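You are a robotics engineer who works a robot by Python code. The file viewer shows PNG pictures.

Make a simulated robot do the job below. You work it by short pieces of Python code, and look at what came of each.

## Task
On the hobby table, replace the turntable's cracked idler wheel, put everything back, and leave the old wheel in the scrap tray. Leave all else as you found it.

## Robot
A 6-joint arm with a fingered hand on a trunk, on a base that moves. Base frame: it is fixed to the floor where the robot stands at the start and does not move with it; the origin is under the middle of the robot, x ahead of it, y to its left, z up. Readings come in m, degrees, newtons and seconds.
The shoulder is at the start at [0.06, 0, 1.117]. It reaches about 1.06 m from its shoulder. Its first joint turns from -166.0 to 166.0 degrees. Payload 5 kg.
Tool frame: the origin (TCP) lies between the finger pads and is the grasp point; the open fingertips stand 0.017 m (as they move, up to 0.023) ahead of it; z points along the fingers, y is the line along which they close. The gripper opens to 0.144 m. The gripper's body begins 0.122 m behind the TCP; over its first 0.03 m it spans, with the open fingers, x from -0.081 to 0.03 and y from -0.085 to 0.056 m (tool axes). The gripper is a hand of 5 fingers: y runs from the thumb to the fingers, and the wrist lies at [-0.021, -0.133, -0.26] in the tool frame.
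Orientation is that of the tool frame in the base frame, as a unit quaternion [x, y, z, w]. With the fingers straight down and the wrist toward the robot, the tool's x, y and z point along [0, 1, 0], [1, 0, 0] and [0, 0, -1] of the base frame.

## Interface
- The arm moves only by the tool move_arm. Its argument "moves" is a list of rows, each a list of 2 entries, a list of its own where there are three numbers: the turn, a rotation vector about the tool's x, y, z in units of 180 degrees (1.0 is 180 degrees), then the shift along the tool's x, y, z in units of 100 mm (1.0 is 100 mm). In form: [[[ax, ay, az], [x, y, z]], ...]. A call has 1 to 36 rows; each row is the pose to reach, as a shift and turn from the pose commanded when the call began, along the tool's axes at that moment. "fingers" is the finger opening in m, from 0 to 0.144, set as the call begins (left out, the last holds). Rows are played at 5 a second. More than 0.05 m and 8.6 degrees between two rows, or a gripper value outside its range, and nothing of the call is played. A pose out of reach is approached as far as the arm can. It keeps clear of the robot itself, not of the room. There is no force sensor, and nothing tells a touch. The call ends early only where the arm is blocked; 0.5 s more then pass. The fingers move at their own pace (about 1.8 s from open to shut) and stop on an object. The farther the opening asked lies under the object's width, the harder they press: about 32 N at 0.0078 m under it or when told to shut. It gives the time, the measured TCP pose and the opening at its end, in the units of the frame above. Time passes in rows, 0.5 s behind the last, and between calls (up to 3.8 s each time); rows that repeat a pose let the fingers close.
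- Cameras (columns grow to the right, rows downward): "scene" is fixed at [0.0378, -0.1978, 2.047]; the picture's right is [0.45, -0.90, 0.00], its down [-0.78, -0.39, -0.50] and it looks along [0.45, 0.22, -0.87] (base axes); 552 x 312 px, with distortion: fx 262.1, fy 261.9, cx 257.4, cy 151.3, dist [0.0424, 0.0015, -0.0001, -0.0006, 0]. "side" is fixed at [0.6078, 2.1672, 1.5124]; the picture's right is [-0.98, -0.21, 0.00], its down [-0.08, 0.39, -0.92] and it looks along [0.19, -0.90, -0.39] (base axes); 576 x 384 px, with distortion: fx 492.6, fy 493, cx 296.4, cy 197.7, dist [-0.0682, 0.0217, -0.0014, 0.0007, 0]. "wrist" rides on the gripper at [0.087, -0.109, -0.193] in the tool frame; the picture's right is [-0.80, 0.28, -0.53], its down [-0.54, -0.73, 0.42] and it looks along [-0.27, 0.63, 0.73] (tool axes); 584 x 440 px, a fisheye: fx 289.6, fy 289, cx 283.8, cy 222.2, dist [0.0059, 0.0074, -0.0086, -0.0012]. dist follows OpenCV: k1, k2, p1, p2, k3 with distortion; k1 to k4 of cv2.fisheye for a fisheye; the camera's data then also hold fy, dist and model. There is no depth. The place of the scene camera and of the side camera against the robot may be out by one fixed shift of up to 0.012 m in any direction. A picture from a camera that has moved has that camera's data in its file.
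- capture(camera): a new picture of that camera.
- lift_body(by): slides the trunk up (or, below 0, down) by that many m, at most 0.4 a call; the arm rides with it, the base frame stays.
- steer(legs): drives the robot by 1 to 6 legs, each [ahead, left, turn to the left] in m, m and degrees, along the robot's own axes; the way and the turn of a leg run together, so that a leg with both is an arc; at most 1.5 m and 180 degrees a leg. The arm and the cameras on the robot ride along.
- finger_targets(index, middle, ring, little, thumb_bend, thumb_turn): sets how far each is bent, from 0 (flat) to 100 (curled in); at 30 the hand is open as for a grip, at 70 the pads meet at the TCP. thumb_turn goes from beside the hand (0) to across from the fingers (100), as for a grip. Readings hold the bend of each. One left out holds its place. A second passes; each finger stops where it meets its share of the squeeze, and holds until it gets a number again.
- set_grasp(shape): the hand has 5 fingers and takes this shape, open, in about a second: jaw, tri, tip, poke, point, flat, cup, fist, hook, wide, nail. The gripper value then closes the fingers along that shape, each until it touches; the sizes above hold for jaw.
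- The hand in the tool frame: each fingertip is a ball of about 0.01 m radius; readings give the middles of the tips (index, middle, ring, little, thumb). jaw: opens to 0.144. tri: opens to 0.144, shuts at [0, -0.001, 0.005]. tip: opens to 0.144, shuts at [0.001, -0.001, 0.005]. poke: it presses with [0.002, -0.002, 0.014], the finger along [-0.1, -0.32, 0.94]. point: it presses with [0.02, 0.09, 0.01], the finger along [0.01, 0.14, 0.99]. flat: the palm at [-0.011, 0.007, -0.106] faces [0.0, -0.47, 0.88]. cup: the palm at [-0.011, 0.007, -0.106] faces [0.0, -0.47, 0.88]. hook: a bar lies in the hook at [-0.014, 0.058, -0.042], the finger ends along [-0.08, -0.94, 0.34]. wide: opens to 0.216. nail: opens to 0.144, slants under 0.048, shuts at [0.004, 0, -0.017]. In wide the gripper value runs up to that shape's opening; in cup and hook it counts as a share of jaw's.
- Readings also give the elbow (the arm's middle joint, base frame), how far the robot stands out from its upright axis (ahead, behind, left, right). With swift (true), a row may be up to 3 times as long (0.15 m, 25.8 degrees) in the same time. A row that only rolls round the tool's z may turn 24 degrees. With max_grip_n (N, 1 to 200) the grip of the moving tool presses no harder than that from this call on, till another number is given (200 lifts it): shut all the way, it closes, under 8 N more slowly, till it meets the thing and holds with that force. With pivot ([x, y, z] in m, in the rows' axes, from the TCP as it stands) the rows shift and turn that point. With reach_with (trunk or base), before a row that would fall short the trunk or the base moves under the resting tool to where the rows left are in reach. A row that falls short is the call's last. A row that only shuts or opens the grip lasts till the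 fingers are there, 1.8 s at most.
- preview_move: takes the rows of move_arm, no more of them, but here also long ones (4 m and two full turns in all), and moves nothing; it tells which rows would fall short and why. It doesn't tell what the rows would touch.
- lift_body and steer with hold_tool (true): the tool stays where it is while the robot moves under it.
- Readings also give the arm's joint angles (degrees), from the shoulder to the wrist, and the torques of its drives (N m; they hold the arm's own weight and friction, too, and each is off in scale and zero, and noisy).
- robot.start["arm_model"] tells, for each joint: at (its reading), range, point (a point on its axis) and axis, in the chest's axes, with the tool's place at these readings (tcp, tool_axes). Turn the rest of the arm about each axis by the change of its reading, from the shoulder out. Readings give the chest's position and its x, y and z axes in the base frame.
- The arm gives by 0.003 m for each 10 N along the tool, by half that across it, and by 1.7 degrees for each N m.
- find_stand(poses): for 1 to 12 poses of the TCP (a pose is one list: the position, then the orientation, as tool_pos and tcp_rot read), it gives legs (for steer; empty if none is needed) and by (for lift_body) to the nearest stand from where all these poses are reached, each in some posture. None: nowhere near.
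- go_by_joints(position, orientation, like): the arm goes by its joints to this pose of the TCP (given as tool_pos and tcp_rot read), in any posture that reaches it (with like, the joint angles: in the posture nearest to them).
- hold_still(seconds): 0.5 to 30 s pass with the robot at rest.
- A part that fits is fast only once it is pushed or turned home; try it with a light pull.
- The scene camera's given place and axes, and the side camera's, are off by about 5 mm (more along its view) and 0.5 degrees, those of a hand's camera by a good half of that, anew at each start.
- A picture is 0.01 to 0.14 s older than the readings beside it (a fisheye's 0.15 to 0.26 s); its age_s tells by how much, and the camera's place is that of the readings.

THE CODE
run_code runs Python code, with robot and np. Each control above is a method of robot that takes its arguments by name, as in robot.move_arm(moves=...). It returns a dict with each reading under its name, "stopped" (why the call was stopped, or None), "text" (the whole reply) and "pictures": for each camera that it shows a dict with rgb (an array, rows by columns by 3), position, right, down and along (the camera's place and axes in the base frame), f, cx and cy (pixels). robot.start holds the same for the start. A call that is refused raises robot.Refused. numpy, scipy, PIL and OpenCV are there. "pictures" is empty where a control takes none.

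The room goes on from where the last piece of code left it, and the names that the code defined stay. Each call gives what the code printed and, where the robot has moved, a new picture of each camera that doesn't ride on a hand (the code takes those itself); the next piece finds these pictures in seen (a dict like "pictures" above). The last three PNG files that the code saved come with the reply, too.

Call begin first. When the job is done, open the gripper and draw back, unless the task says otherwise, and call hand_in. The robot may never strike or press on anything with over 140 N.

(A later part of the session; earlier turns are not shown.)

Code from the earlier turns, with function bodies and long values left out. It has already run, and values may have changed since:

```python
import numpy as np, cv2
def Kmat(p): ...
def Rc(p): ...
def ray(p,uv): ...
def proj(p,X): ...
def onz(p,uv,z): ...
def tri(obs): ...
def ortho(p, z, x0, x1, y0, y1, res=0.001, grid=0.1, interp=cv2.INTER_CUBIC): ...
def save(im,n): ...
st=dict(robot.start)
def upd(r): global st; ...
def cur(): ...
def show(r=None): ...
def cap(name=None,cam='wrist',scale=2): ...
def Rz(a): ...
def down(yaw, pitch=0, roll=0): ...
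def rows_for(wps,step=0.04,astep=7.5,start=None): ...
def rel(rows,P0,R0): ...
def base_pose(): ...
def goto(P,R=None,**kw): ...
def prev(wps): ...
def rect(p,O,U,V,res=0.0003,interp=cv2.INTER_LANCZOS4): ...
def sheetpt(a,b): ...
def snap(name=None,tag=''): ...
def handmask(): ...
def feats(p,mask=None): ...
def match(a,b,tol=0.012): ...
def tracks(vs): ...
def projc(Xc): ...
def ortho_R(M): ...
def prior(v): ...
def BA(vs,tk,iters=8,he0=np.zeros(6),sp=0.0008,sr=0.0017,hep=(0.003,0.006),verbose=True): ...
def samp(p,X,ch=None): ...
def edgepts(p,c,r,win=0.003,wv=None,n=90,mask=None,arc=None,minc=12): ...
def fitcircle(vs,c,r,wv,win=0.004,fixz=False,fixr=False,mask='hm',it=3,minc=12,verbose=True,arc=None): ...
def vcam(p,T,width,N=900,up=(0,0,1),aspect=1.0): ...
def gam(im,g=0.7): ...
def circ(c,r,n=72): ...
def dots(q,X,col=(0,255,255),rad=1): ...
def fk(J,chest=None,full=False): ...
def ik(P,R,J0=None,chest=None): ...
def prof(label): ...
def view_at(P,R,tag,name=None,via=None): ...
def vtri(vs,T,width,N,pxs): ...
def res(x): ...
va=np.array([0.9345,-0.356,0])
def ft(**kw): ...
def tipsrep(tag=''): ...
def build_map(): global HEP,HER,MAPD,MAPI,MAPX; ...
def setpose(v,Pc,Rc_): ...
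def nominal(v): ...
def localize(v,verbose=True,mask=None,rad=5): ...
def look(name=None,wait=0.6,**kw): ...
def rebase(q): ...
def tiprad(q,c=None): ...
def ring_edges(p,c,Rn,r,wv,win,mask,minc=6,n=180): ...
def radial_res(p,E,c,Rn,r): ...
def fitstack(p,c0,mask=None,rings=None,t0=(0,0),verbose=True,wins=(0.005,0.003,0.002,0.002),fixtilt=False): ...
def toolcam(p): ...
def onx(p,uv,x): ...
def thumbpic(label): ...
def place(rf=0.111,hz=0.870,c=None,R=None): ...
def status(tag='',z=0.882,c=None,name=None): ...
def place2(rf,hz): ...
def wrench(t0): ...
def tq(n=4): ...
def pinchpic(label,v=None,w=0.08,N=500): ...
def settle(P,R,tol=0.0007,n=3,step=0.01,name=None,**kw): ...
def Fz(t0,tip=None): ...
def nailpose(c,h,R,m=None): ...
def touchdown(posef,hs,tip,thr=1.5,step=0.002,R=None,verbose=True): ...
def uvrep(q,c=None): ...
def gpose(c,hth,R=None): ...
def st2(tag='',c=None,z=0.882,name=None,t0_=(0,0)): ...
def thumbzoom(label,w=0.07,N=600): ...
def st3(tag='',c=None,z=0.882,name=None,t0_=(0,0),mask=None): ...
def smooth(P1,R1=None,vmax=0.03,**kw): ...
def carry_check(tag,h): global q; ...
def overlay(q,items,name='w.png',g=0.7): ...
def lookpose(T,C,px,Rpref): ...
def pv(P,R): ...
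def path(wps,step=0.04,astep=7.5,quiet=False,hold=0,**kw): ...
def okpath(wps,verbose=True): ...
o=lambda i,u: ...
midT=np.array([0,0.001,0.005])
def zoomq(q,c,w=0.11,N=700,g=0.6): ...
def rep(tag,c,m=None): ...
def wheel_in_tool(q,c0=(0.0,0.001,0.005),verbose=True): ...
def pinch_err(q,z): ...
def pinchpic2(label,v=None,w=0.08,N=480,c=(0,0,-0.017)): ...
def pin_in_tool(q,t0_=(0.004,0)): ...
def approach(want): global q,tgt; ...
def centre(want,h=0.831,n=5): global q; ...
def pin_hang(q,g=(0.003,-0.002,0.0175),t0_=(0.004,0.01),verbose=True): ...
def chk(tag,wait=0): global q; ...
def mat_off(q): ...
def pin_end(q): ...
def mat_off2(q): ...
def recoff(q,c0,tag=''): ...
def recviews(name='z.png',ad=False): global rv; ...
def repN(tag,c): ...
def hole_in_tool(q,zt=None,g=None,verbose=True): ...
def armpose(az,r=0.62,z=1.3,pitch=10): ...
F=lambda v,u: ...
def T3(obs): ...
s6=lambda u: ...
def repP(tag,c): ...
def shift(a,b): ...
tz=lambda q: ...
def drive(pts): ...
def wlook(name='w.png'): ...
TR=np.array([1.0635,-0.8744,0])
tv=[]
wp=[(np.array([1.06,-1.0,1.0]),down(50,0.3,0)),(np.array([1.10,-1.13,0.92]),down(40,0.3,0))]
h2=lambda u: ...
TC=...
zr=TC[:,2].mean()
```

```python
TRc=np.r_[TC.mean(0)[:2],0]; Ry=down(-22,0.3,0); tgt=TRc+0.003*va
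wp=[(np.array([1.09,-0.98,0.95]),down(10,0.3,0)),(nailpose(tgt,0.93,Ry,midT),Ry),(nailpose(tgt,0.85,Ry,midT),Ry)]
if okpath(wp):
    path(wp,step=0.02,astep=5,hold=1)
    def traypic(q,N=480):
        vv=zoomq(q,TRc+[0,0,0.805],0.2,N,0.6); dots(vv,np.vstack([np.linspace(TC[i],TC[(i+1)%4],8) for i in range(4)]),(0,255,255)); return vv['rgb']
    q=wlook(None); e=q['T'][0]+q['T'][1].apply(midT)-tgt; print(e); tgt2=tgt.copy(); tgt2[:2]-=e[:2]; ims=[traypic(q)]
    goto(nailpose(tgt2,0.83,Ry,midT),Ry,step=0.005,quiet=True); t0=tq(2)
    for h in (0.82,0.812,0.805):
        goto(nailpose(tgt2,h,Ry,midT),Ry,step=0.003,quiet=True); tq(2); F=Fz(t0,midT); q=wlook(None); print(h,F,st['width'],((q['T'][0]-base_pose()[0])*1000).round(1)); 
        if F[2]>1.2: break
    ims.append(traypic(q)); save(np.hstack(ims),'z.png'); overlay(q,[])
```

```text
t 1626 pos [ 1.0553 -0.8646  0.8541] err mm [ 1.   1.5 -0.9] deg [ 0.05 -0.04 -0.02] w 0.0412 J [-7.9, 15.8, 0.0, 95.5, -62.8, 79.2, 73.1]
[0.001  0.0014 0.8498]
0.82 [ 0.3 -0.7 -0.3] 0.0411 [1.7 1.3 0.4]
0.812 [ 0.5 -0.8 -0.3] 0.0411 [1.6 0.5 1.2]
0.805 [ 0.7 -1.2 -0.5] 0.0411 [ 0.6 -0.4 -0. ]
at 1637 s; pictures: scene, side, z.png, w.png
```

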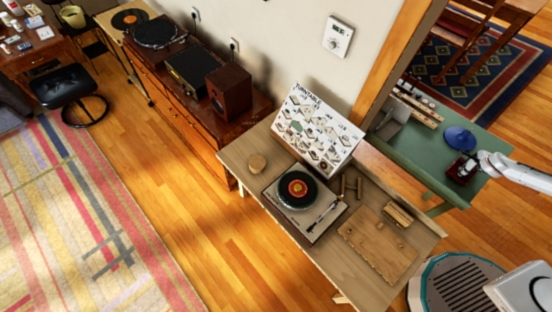

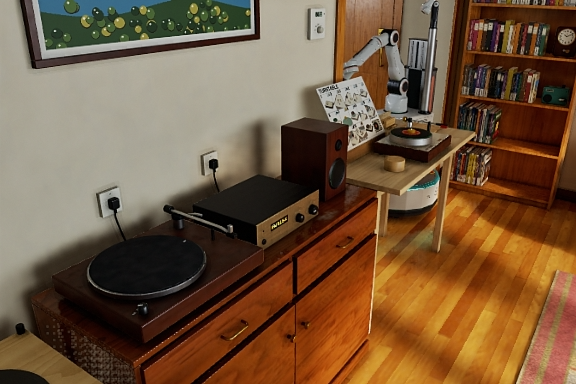

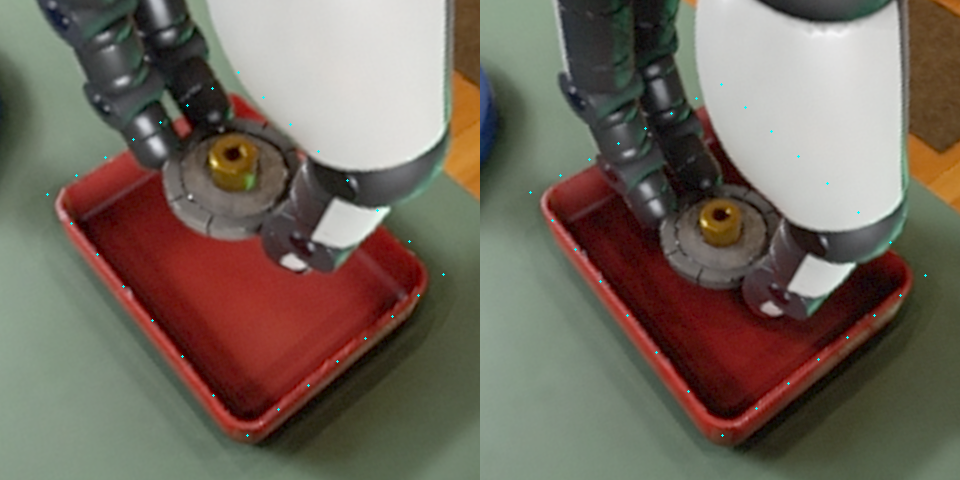

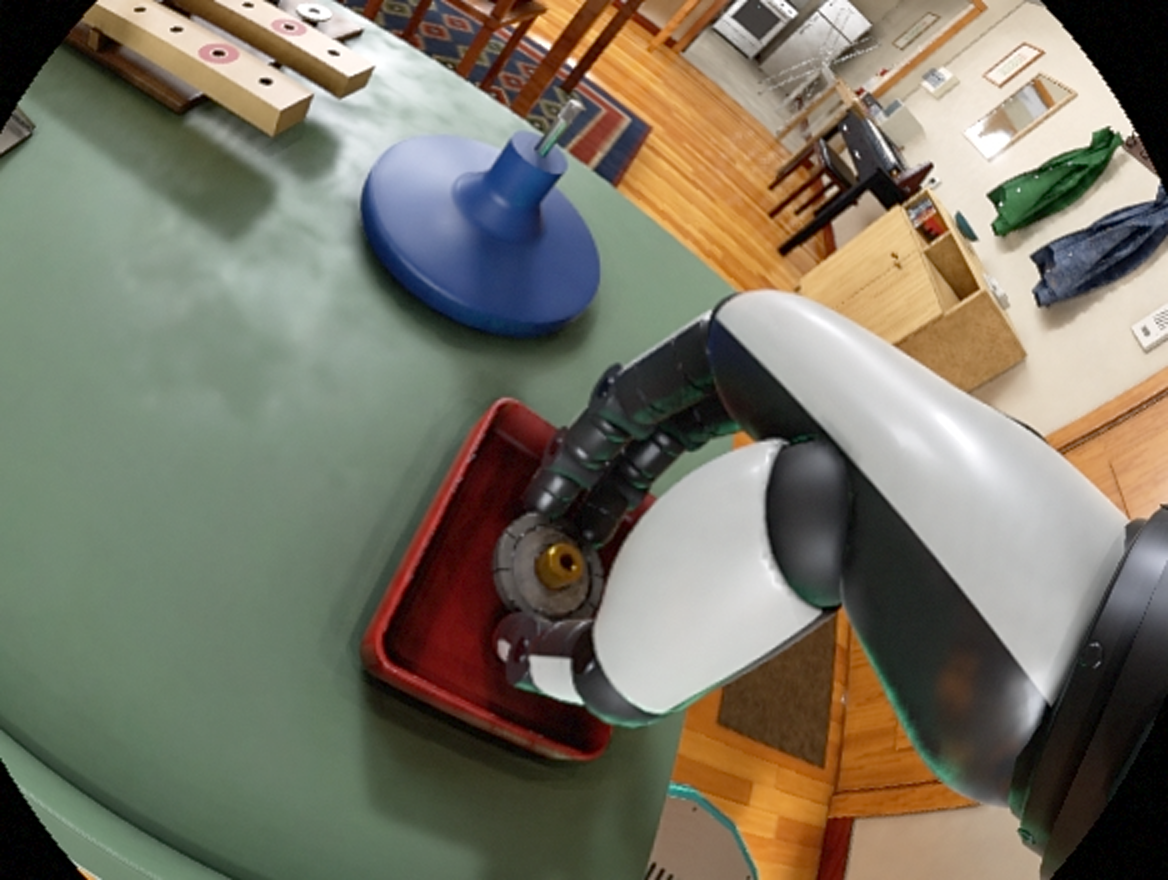

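```python
tq(3); print('now',Fz(t0,midT))
for h in [0.803,0.801,0.799,0.797,0.7955,0.794,0.7925,0.791]:
    goto(nailpose(tgt2,h,Ry,midT),Ry,step=0.002,quiet=True); tq(2); F=Fz(t0,midT)
    print(h,st['tool_pos'],st['width'],F)
    if F[2]>1.3 or abs(F[0])>2.5 or abs(F[1])>2.5: break
q=wlook('w.png')
from PIL import Image
Image.fromarray(traypic(q)).save('tray.png')
```

```text
now [ 0.8 -1.1 -0.5]
0.803 [1.0542, -0.8667, 0.8084] 0.0411 [ 0.7 -1.6 -0.8]
0.801 [1.0541, -0.8684, 0.8076] 0.0411 [ 0.2 -1.6 -0.1]
0.799 [1.0545, -0.8678, 0.8065] 0.0411 [ 0.4 -1.3 -0.7]
0.797 [1.0552, -0.8671, 0.803] 0.0411 [ 0.4 -1.4 -0.6]
0.7955 [1.0542, -0.8669, 0.8017] 0.0415 [ 1.  -1.3 -0.2]
0.794 [1.0545, -0.8667, 0.8015] 0.0416 [ 1.3 -2.7  2.3]
at 1648 s; pictures: scene, side, w.png, tray.png
```

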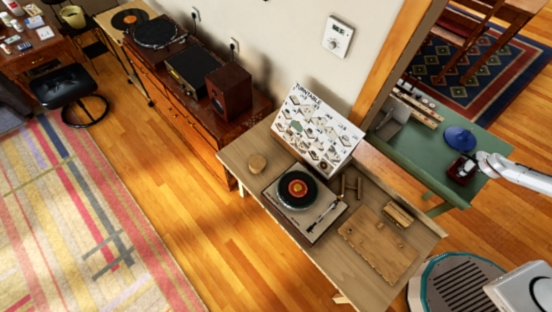

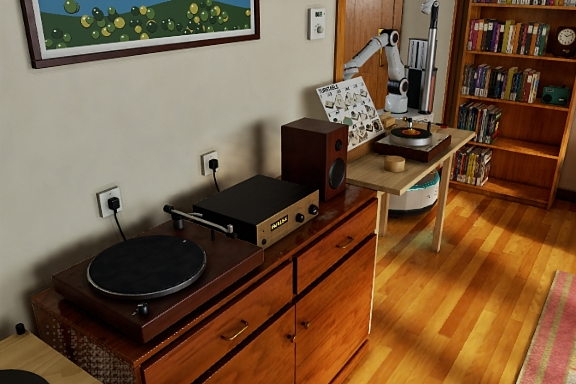

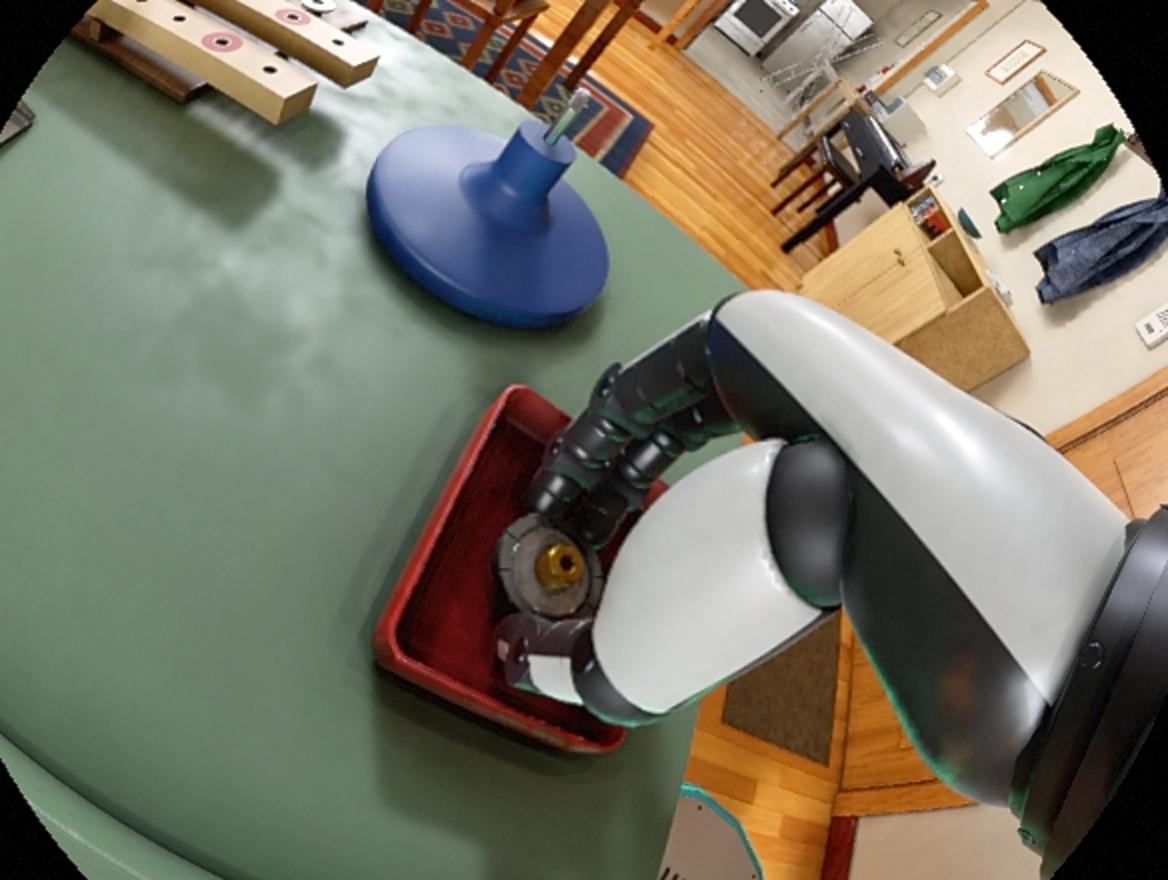

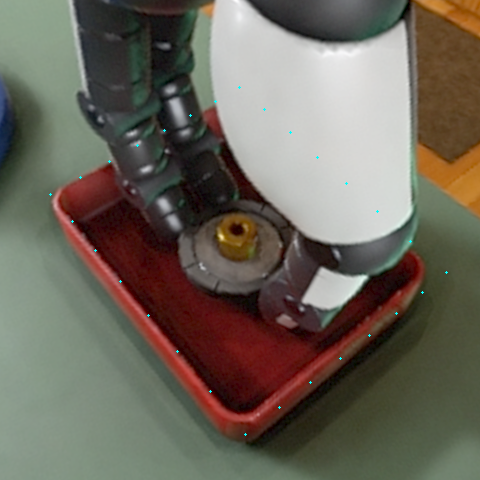

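```python
goto(nailpose(tgt2,0.796,Ry,midT),Ry,step=0.002,quiet=True); tq(2); print(st['tool_pos'],Fz(t0,midT))
goto(nailpose(tgt2,0.796,Ry,midT),Ry,hold=3,quiet=True,max_grip_n=1); print(st['width'])
goto(nailpose(tgt2,0.796,Ry,midT),Ry,hold=5,quiet=True,fingers=0.047); print(st['width'])
goto(nailpose(tgt2,0.796,Ry,midT),Ry,hold=5,quiet=True,fingers=0.052); tq(2); print(st['width'],st['tool_pos'],Fz(t0,midT))
q=wlook(None)
Image.fromarray(traypic(q)).save('tray.png')
```

```text
[1.0543, -0.8672, 0.8018] [ 1.  -2.2  0.1]
0.0418
0.0468
0.0511 [1.0539, -0.8663, 0.8012] [ 1.  -2.2 -0.3]
at 1656 s; pictures: scene, side, tray.png
```

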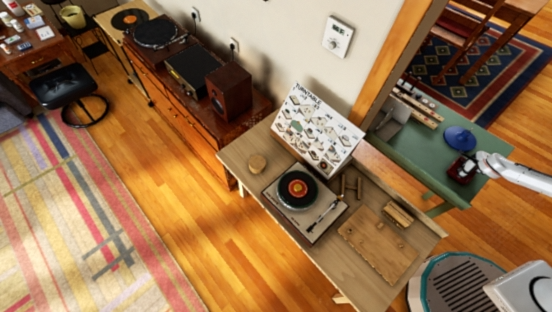

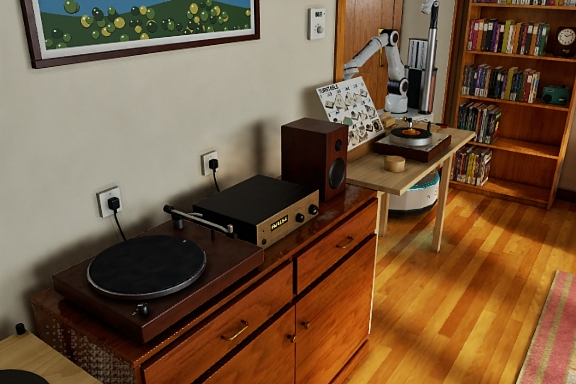

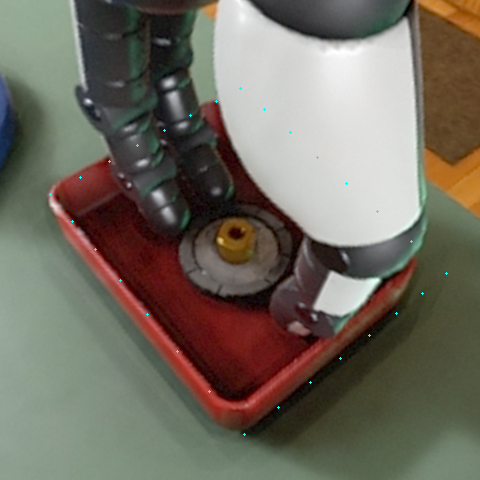

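```python
goto(nailpose(tgt2,0.812,Ry,midT),Ry,step=0.003,quiet=True); tq(2); print(st['tool_pos'],Fz(t0,midT))
q=wlook(None); a=traypic(q)
goto(nailpose(tgt2,0.85,Ry,midT),Ry,step=0.006,quiet=True); tq(2); print(st['tool_pos'],Fz(t0,midT))
q=wlook(None); b=traypic(q)
Image.fromarray(np.hstack([a,b])).save('tray.png')
```

```text
[1.0538, -0.8678, 0.8175] [ 0.3 -0.5  0.3]
[1.0539, -0.8681, 0.8557] [-0.4  0.9  0.5]
at 1663 s; pictures: scene, side, tray.png
```

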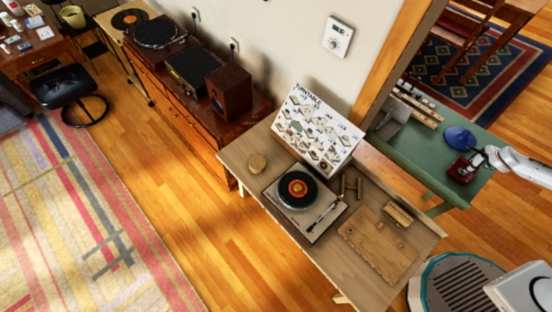

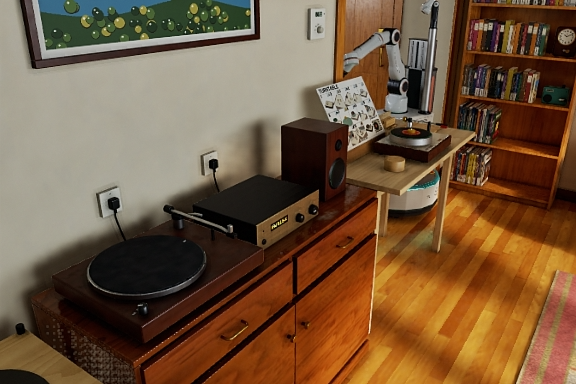

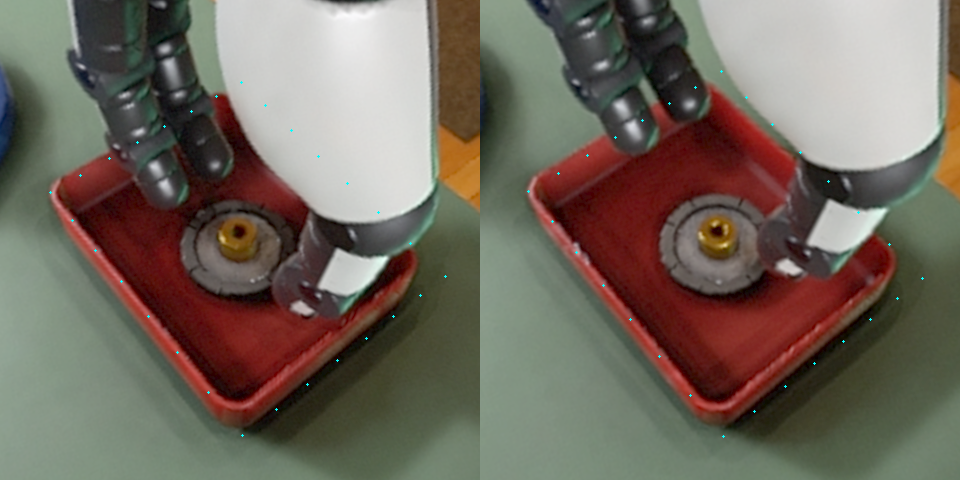

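```python
wps=[(nailpose(tgt2,0.93,Ry,midT),Ry)]
print(okpath(wps))
wps2=wps+[(np.array([1.07,-0.96,0.98]),down(5,0,0)),(np.array([1.08,-1.05,1.0]),down(35,0,0))]
print(okpath(wps2))
```

```text
True
True
at 1663 s; pictures: scene, side
```

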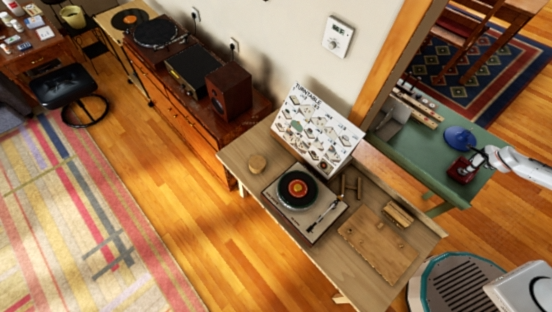

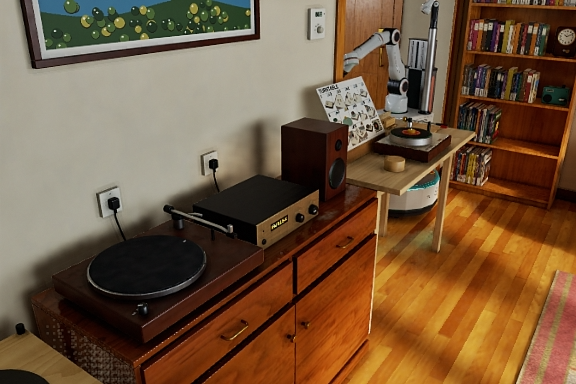

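```python
path(wps,step=0.02)
q=wlook('w.png')
path(wps2[1:],step=0.02,astep=5)
goto(wps2[-1][0],wps2[-1][1],hold=6,fingers=0.12,max_grip_n=200)
q2=wlook('w2.png')
import cv2
s0=robot.start['pictures']; 
v1=robot.capture(camera='scene')['pictures']['scene']['rgb']; v2=robot.capture(camera='side')['pictures']['side']['rgb']
def cr(im,x0,y0,x1,y1,k): return cv2.resize(np.ascontiguousarray(im[y0:y1,x0:x1]),None,fx=k,fy=k,interpolation=cv2.INTER_CUBIC)
top=np.hstack([cr(s0['scene']['rgb'],210,70,510,310,2.6),cr(v1,210,70,510,310,2.6)])
bot=np.hstack([cr(s0['side']['rgb'],330,90,480,200,5.2),cr(v2,330,90,480,200,5.2)])
Image.fromarray(np.vstack([top,bot])).save('cmp.png')
```

```text
t 1664 pos [ 1.0543 -0.8681  0.9367] err mm [ 1.  -0.6  1.7] deg [-0.01  0.05 -0.02] w 0.0512 J [-7.9, 12.8, 0.0, 87.8, -64.5, 89.8, 61.9]
t 1668 pos [ 1.082  -1.0491  1.0009] err mm [2.  0.9 0.9] deg [0.   0.   0.23] w 0.0512 J [27.8, -12.8, 0.0, 106.9, -5.4, 58.5, -32.8]
t 1670 pos [ 1.0819 -1.049   1.0008] err mm [1.9 1.  0.8] deg [-0.1   0.05 -0.03] w 0.1199 J [27.7, -12.7, 0.0, 106.8, -5.6, 58.5, -32.6]
at 1670 s; pictures: scene, side, w.png, w2.png, cmp.png
```

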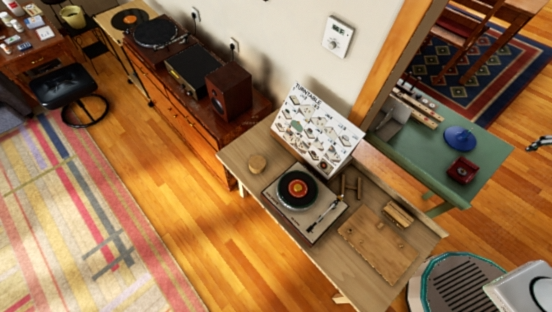

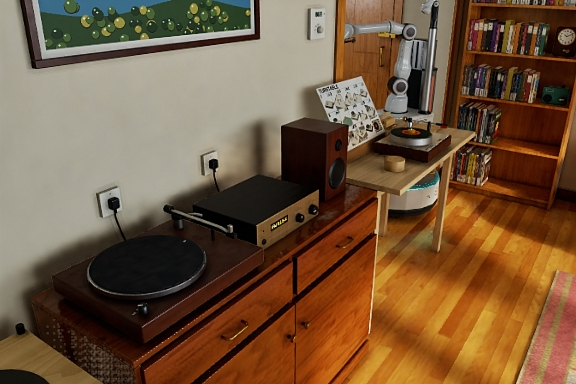

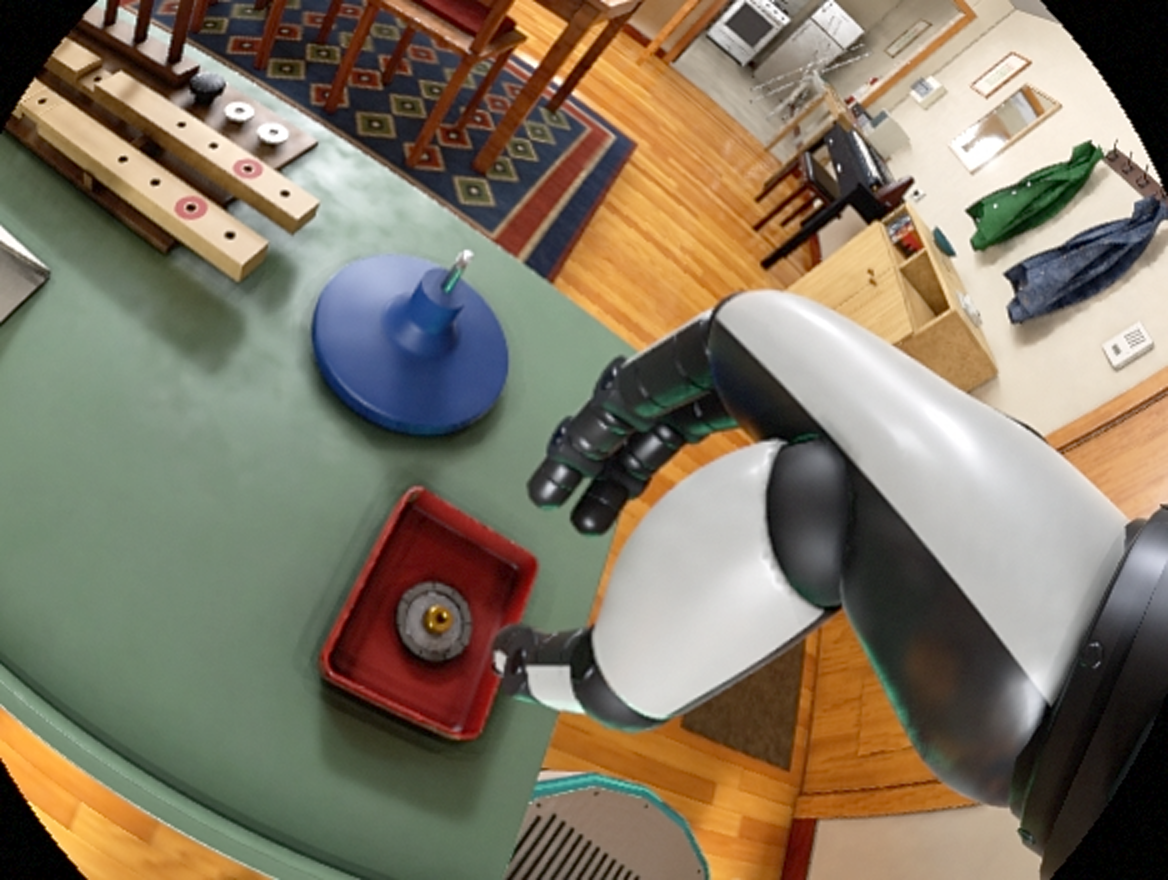

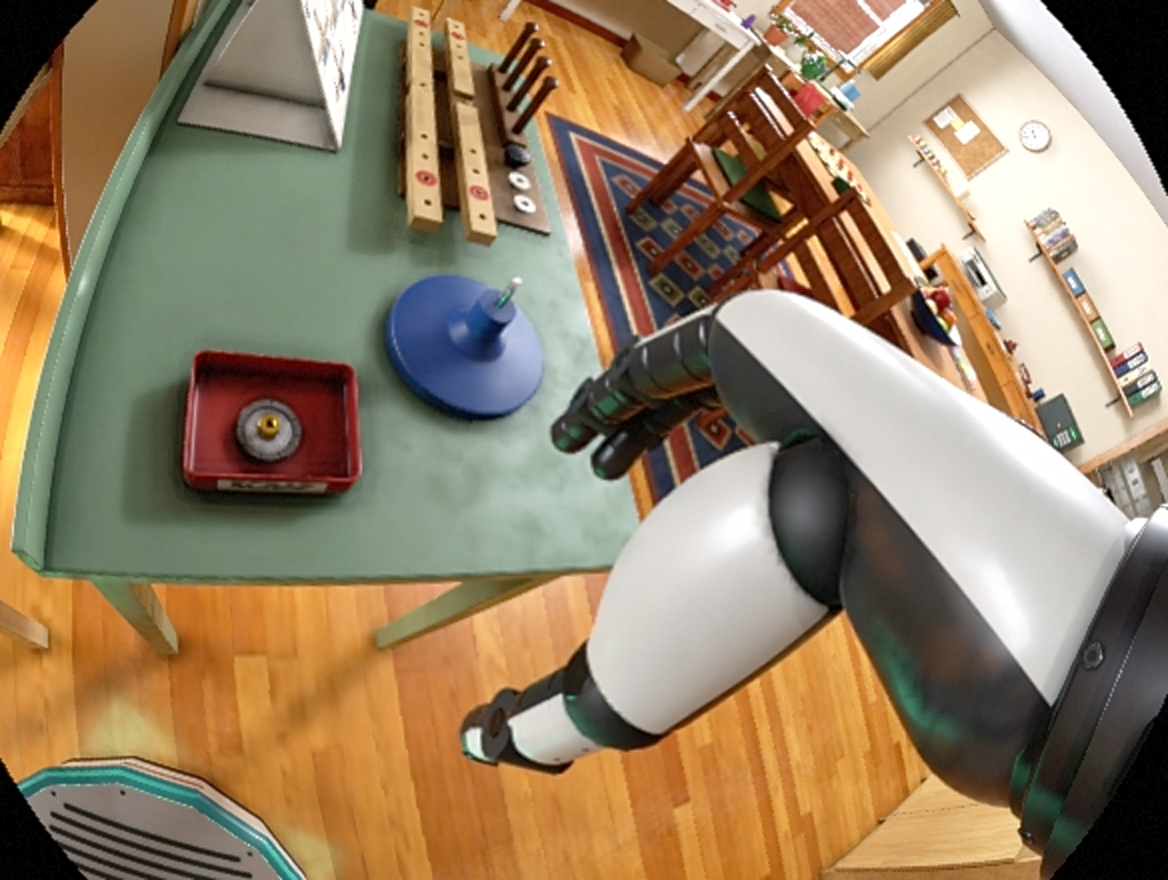

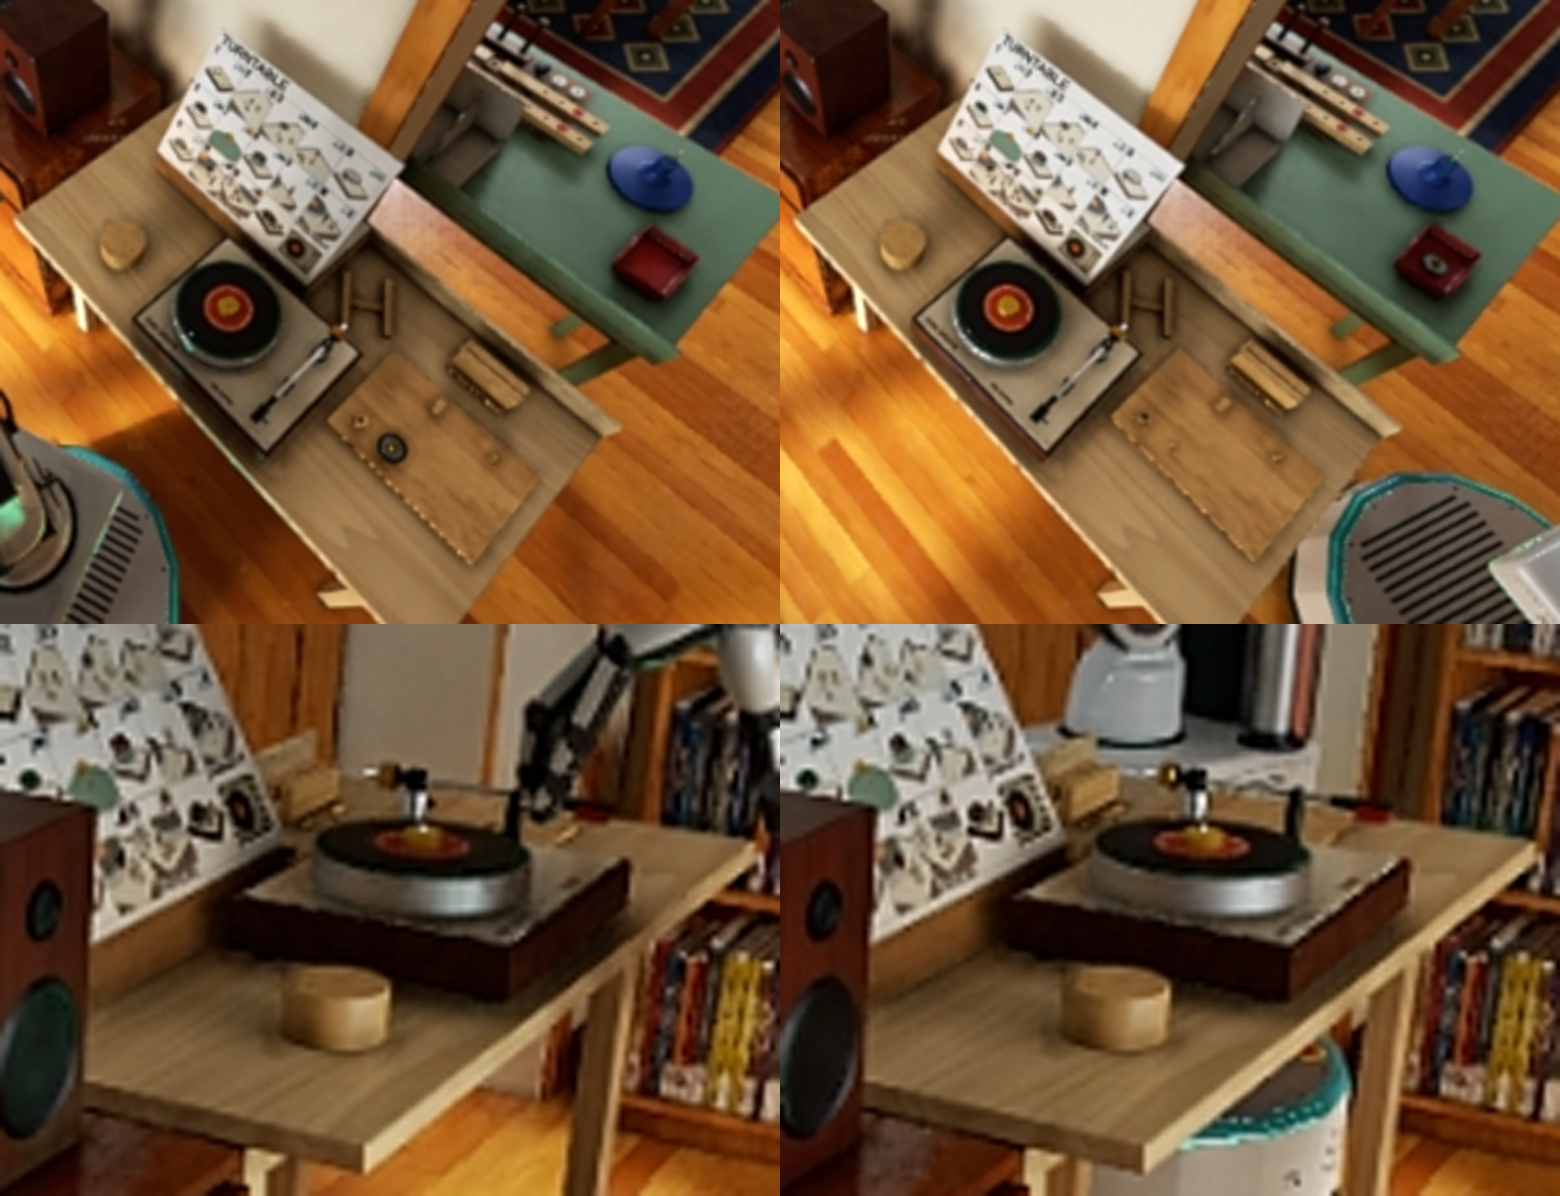

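Request:
hand_in()

```text
Handed in.
```

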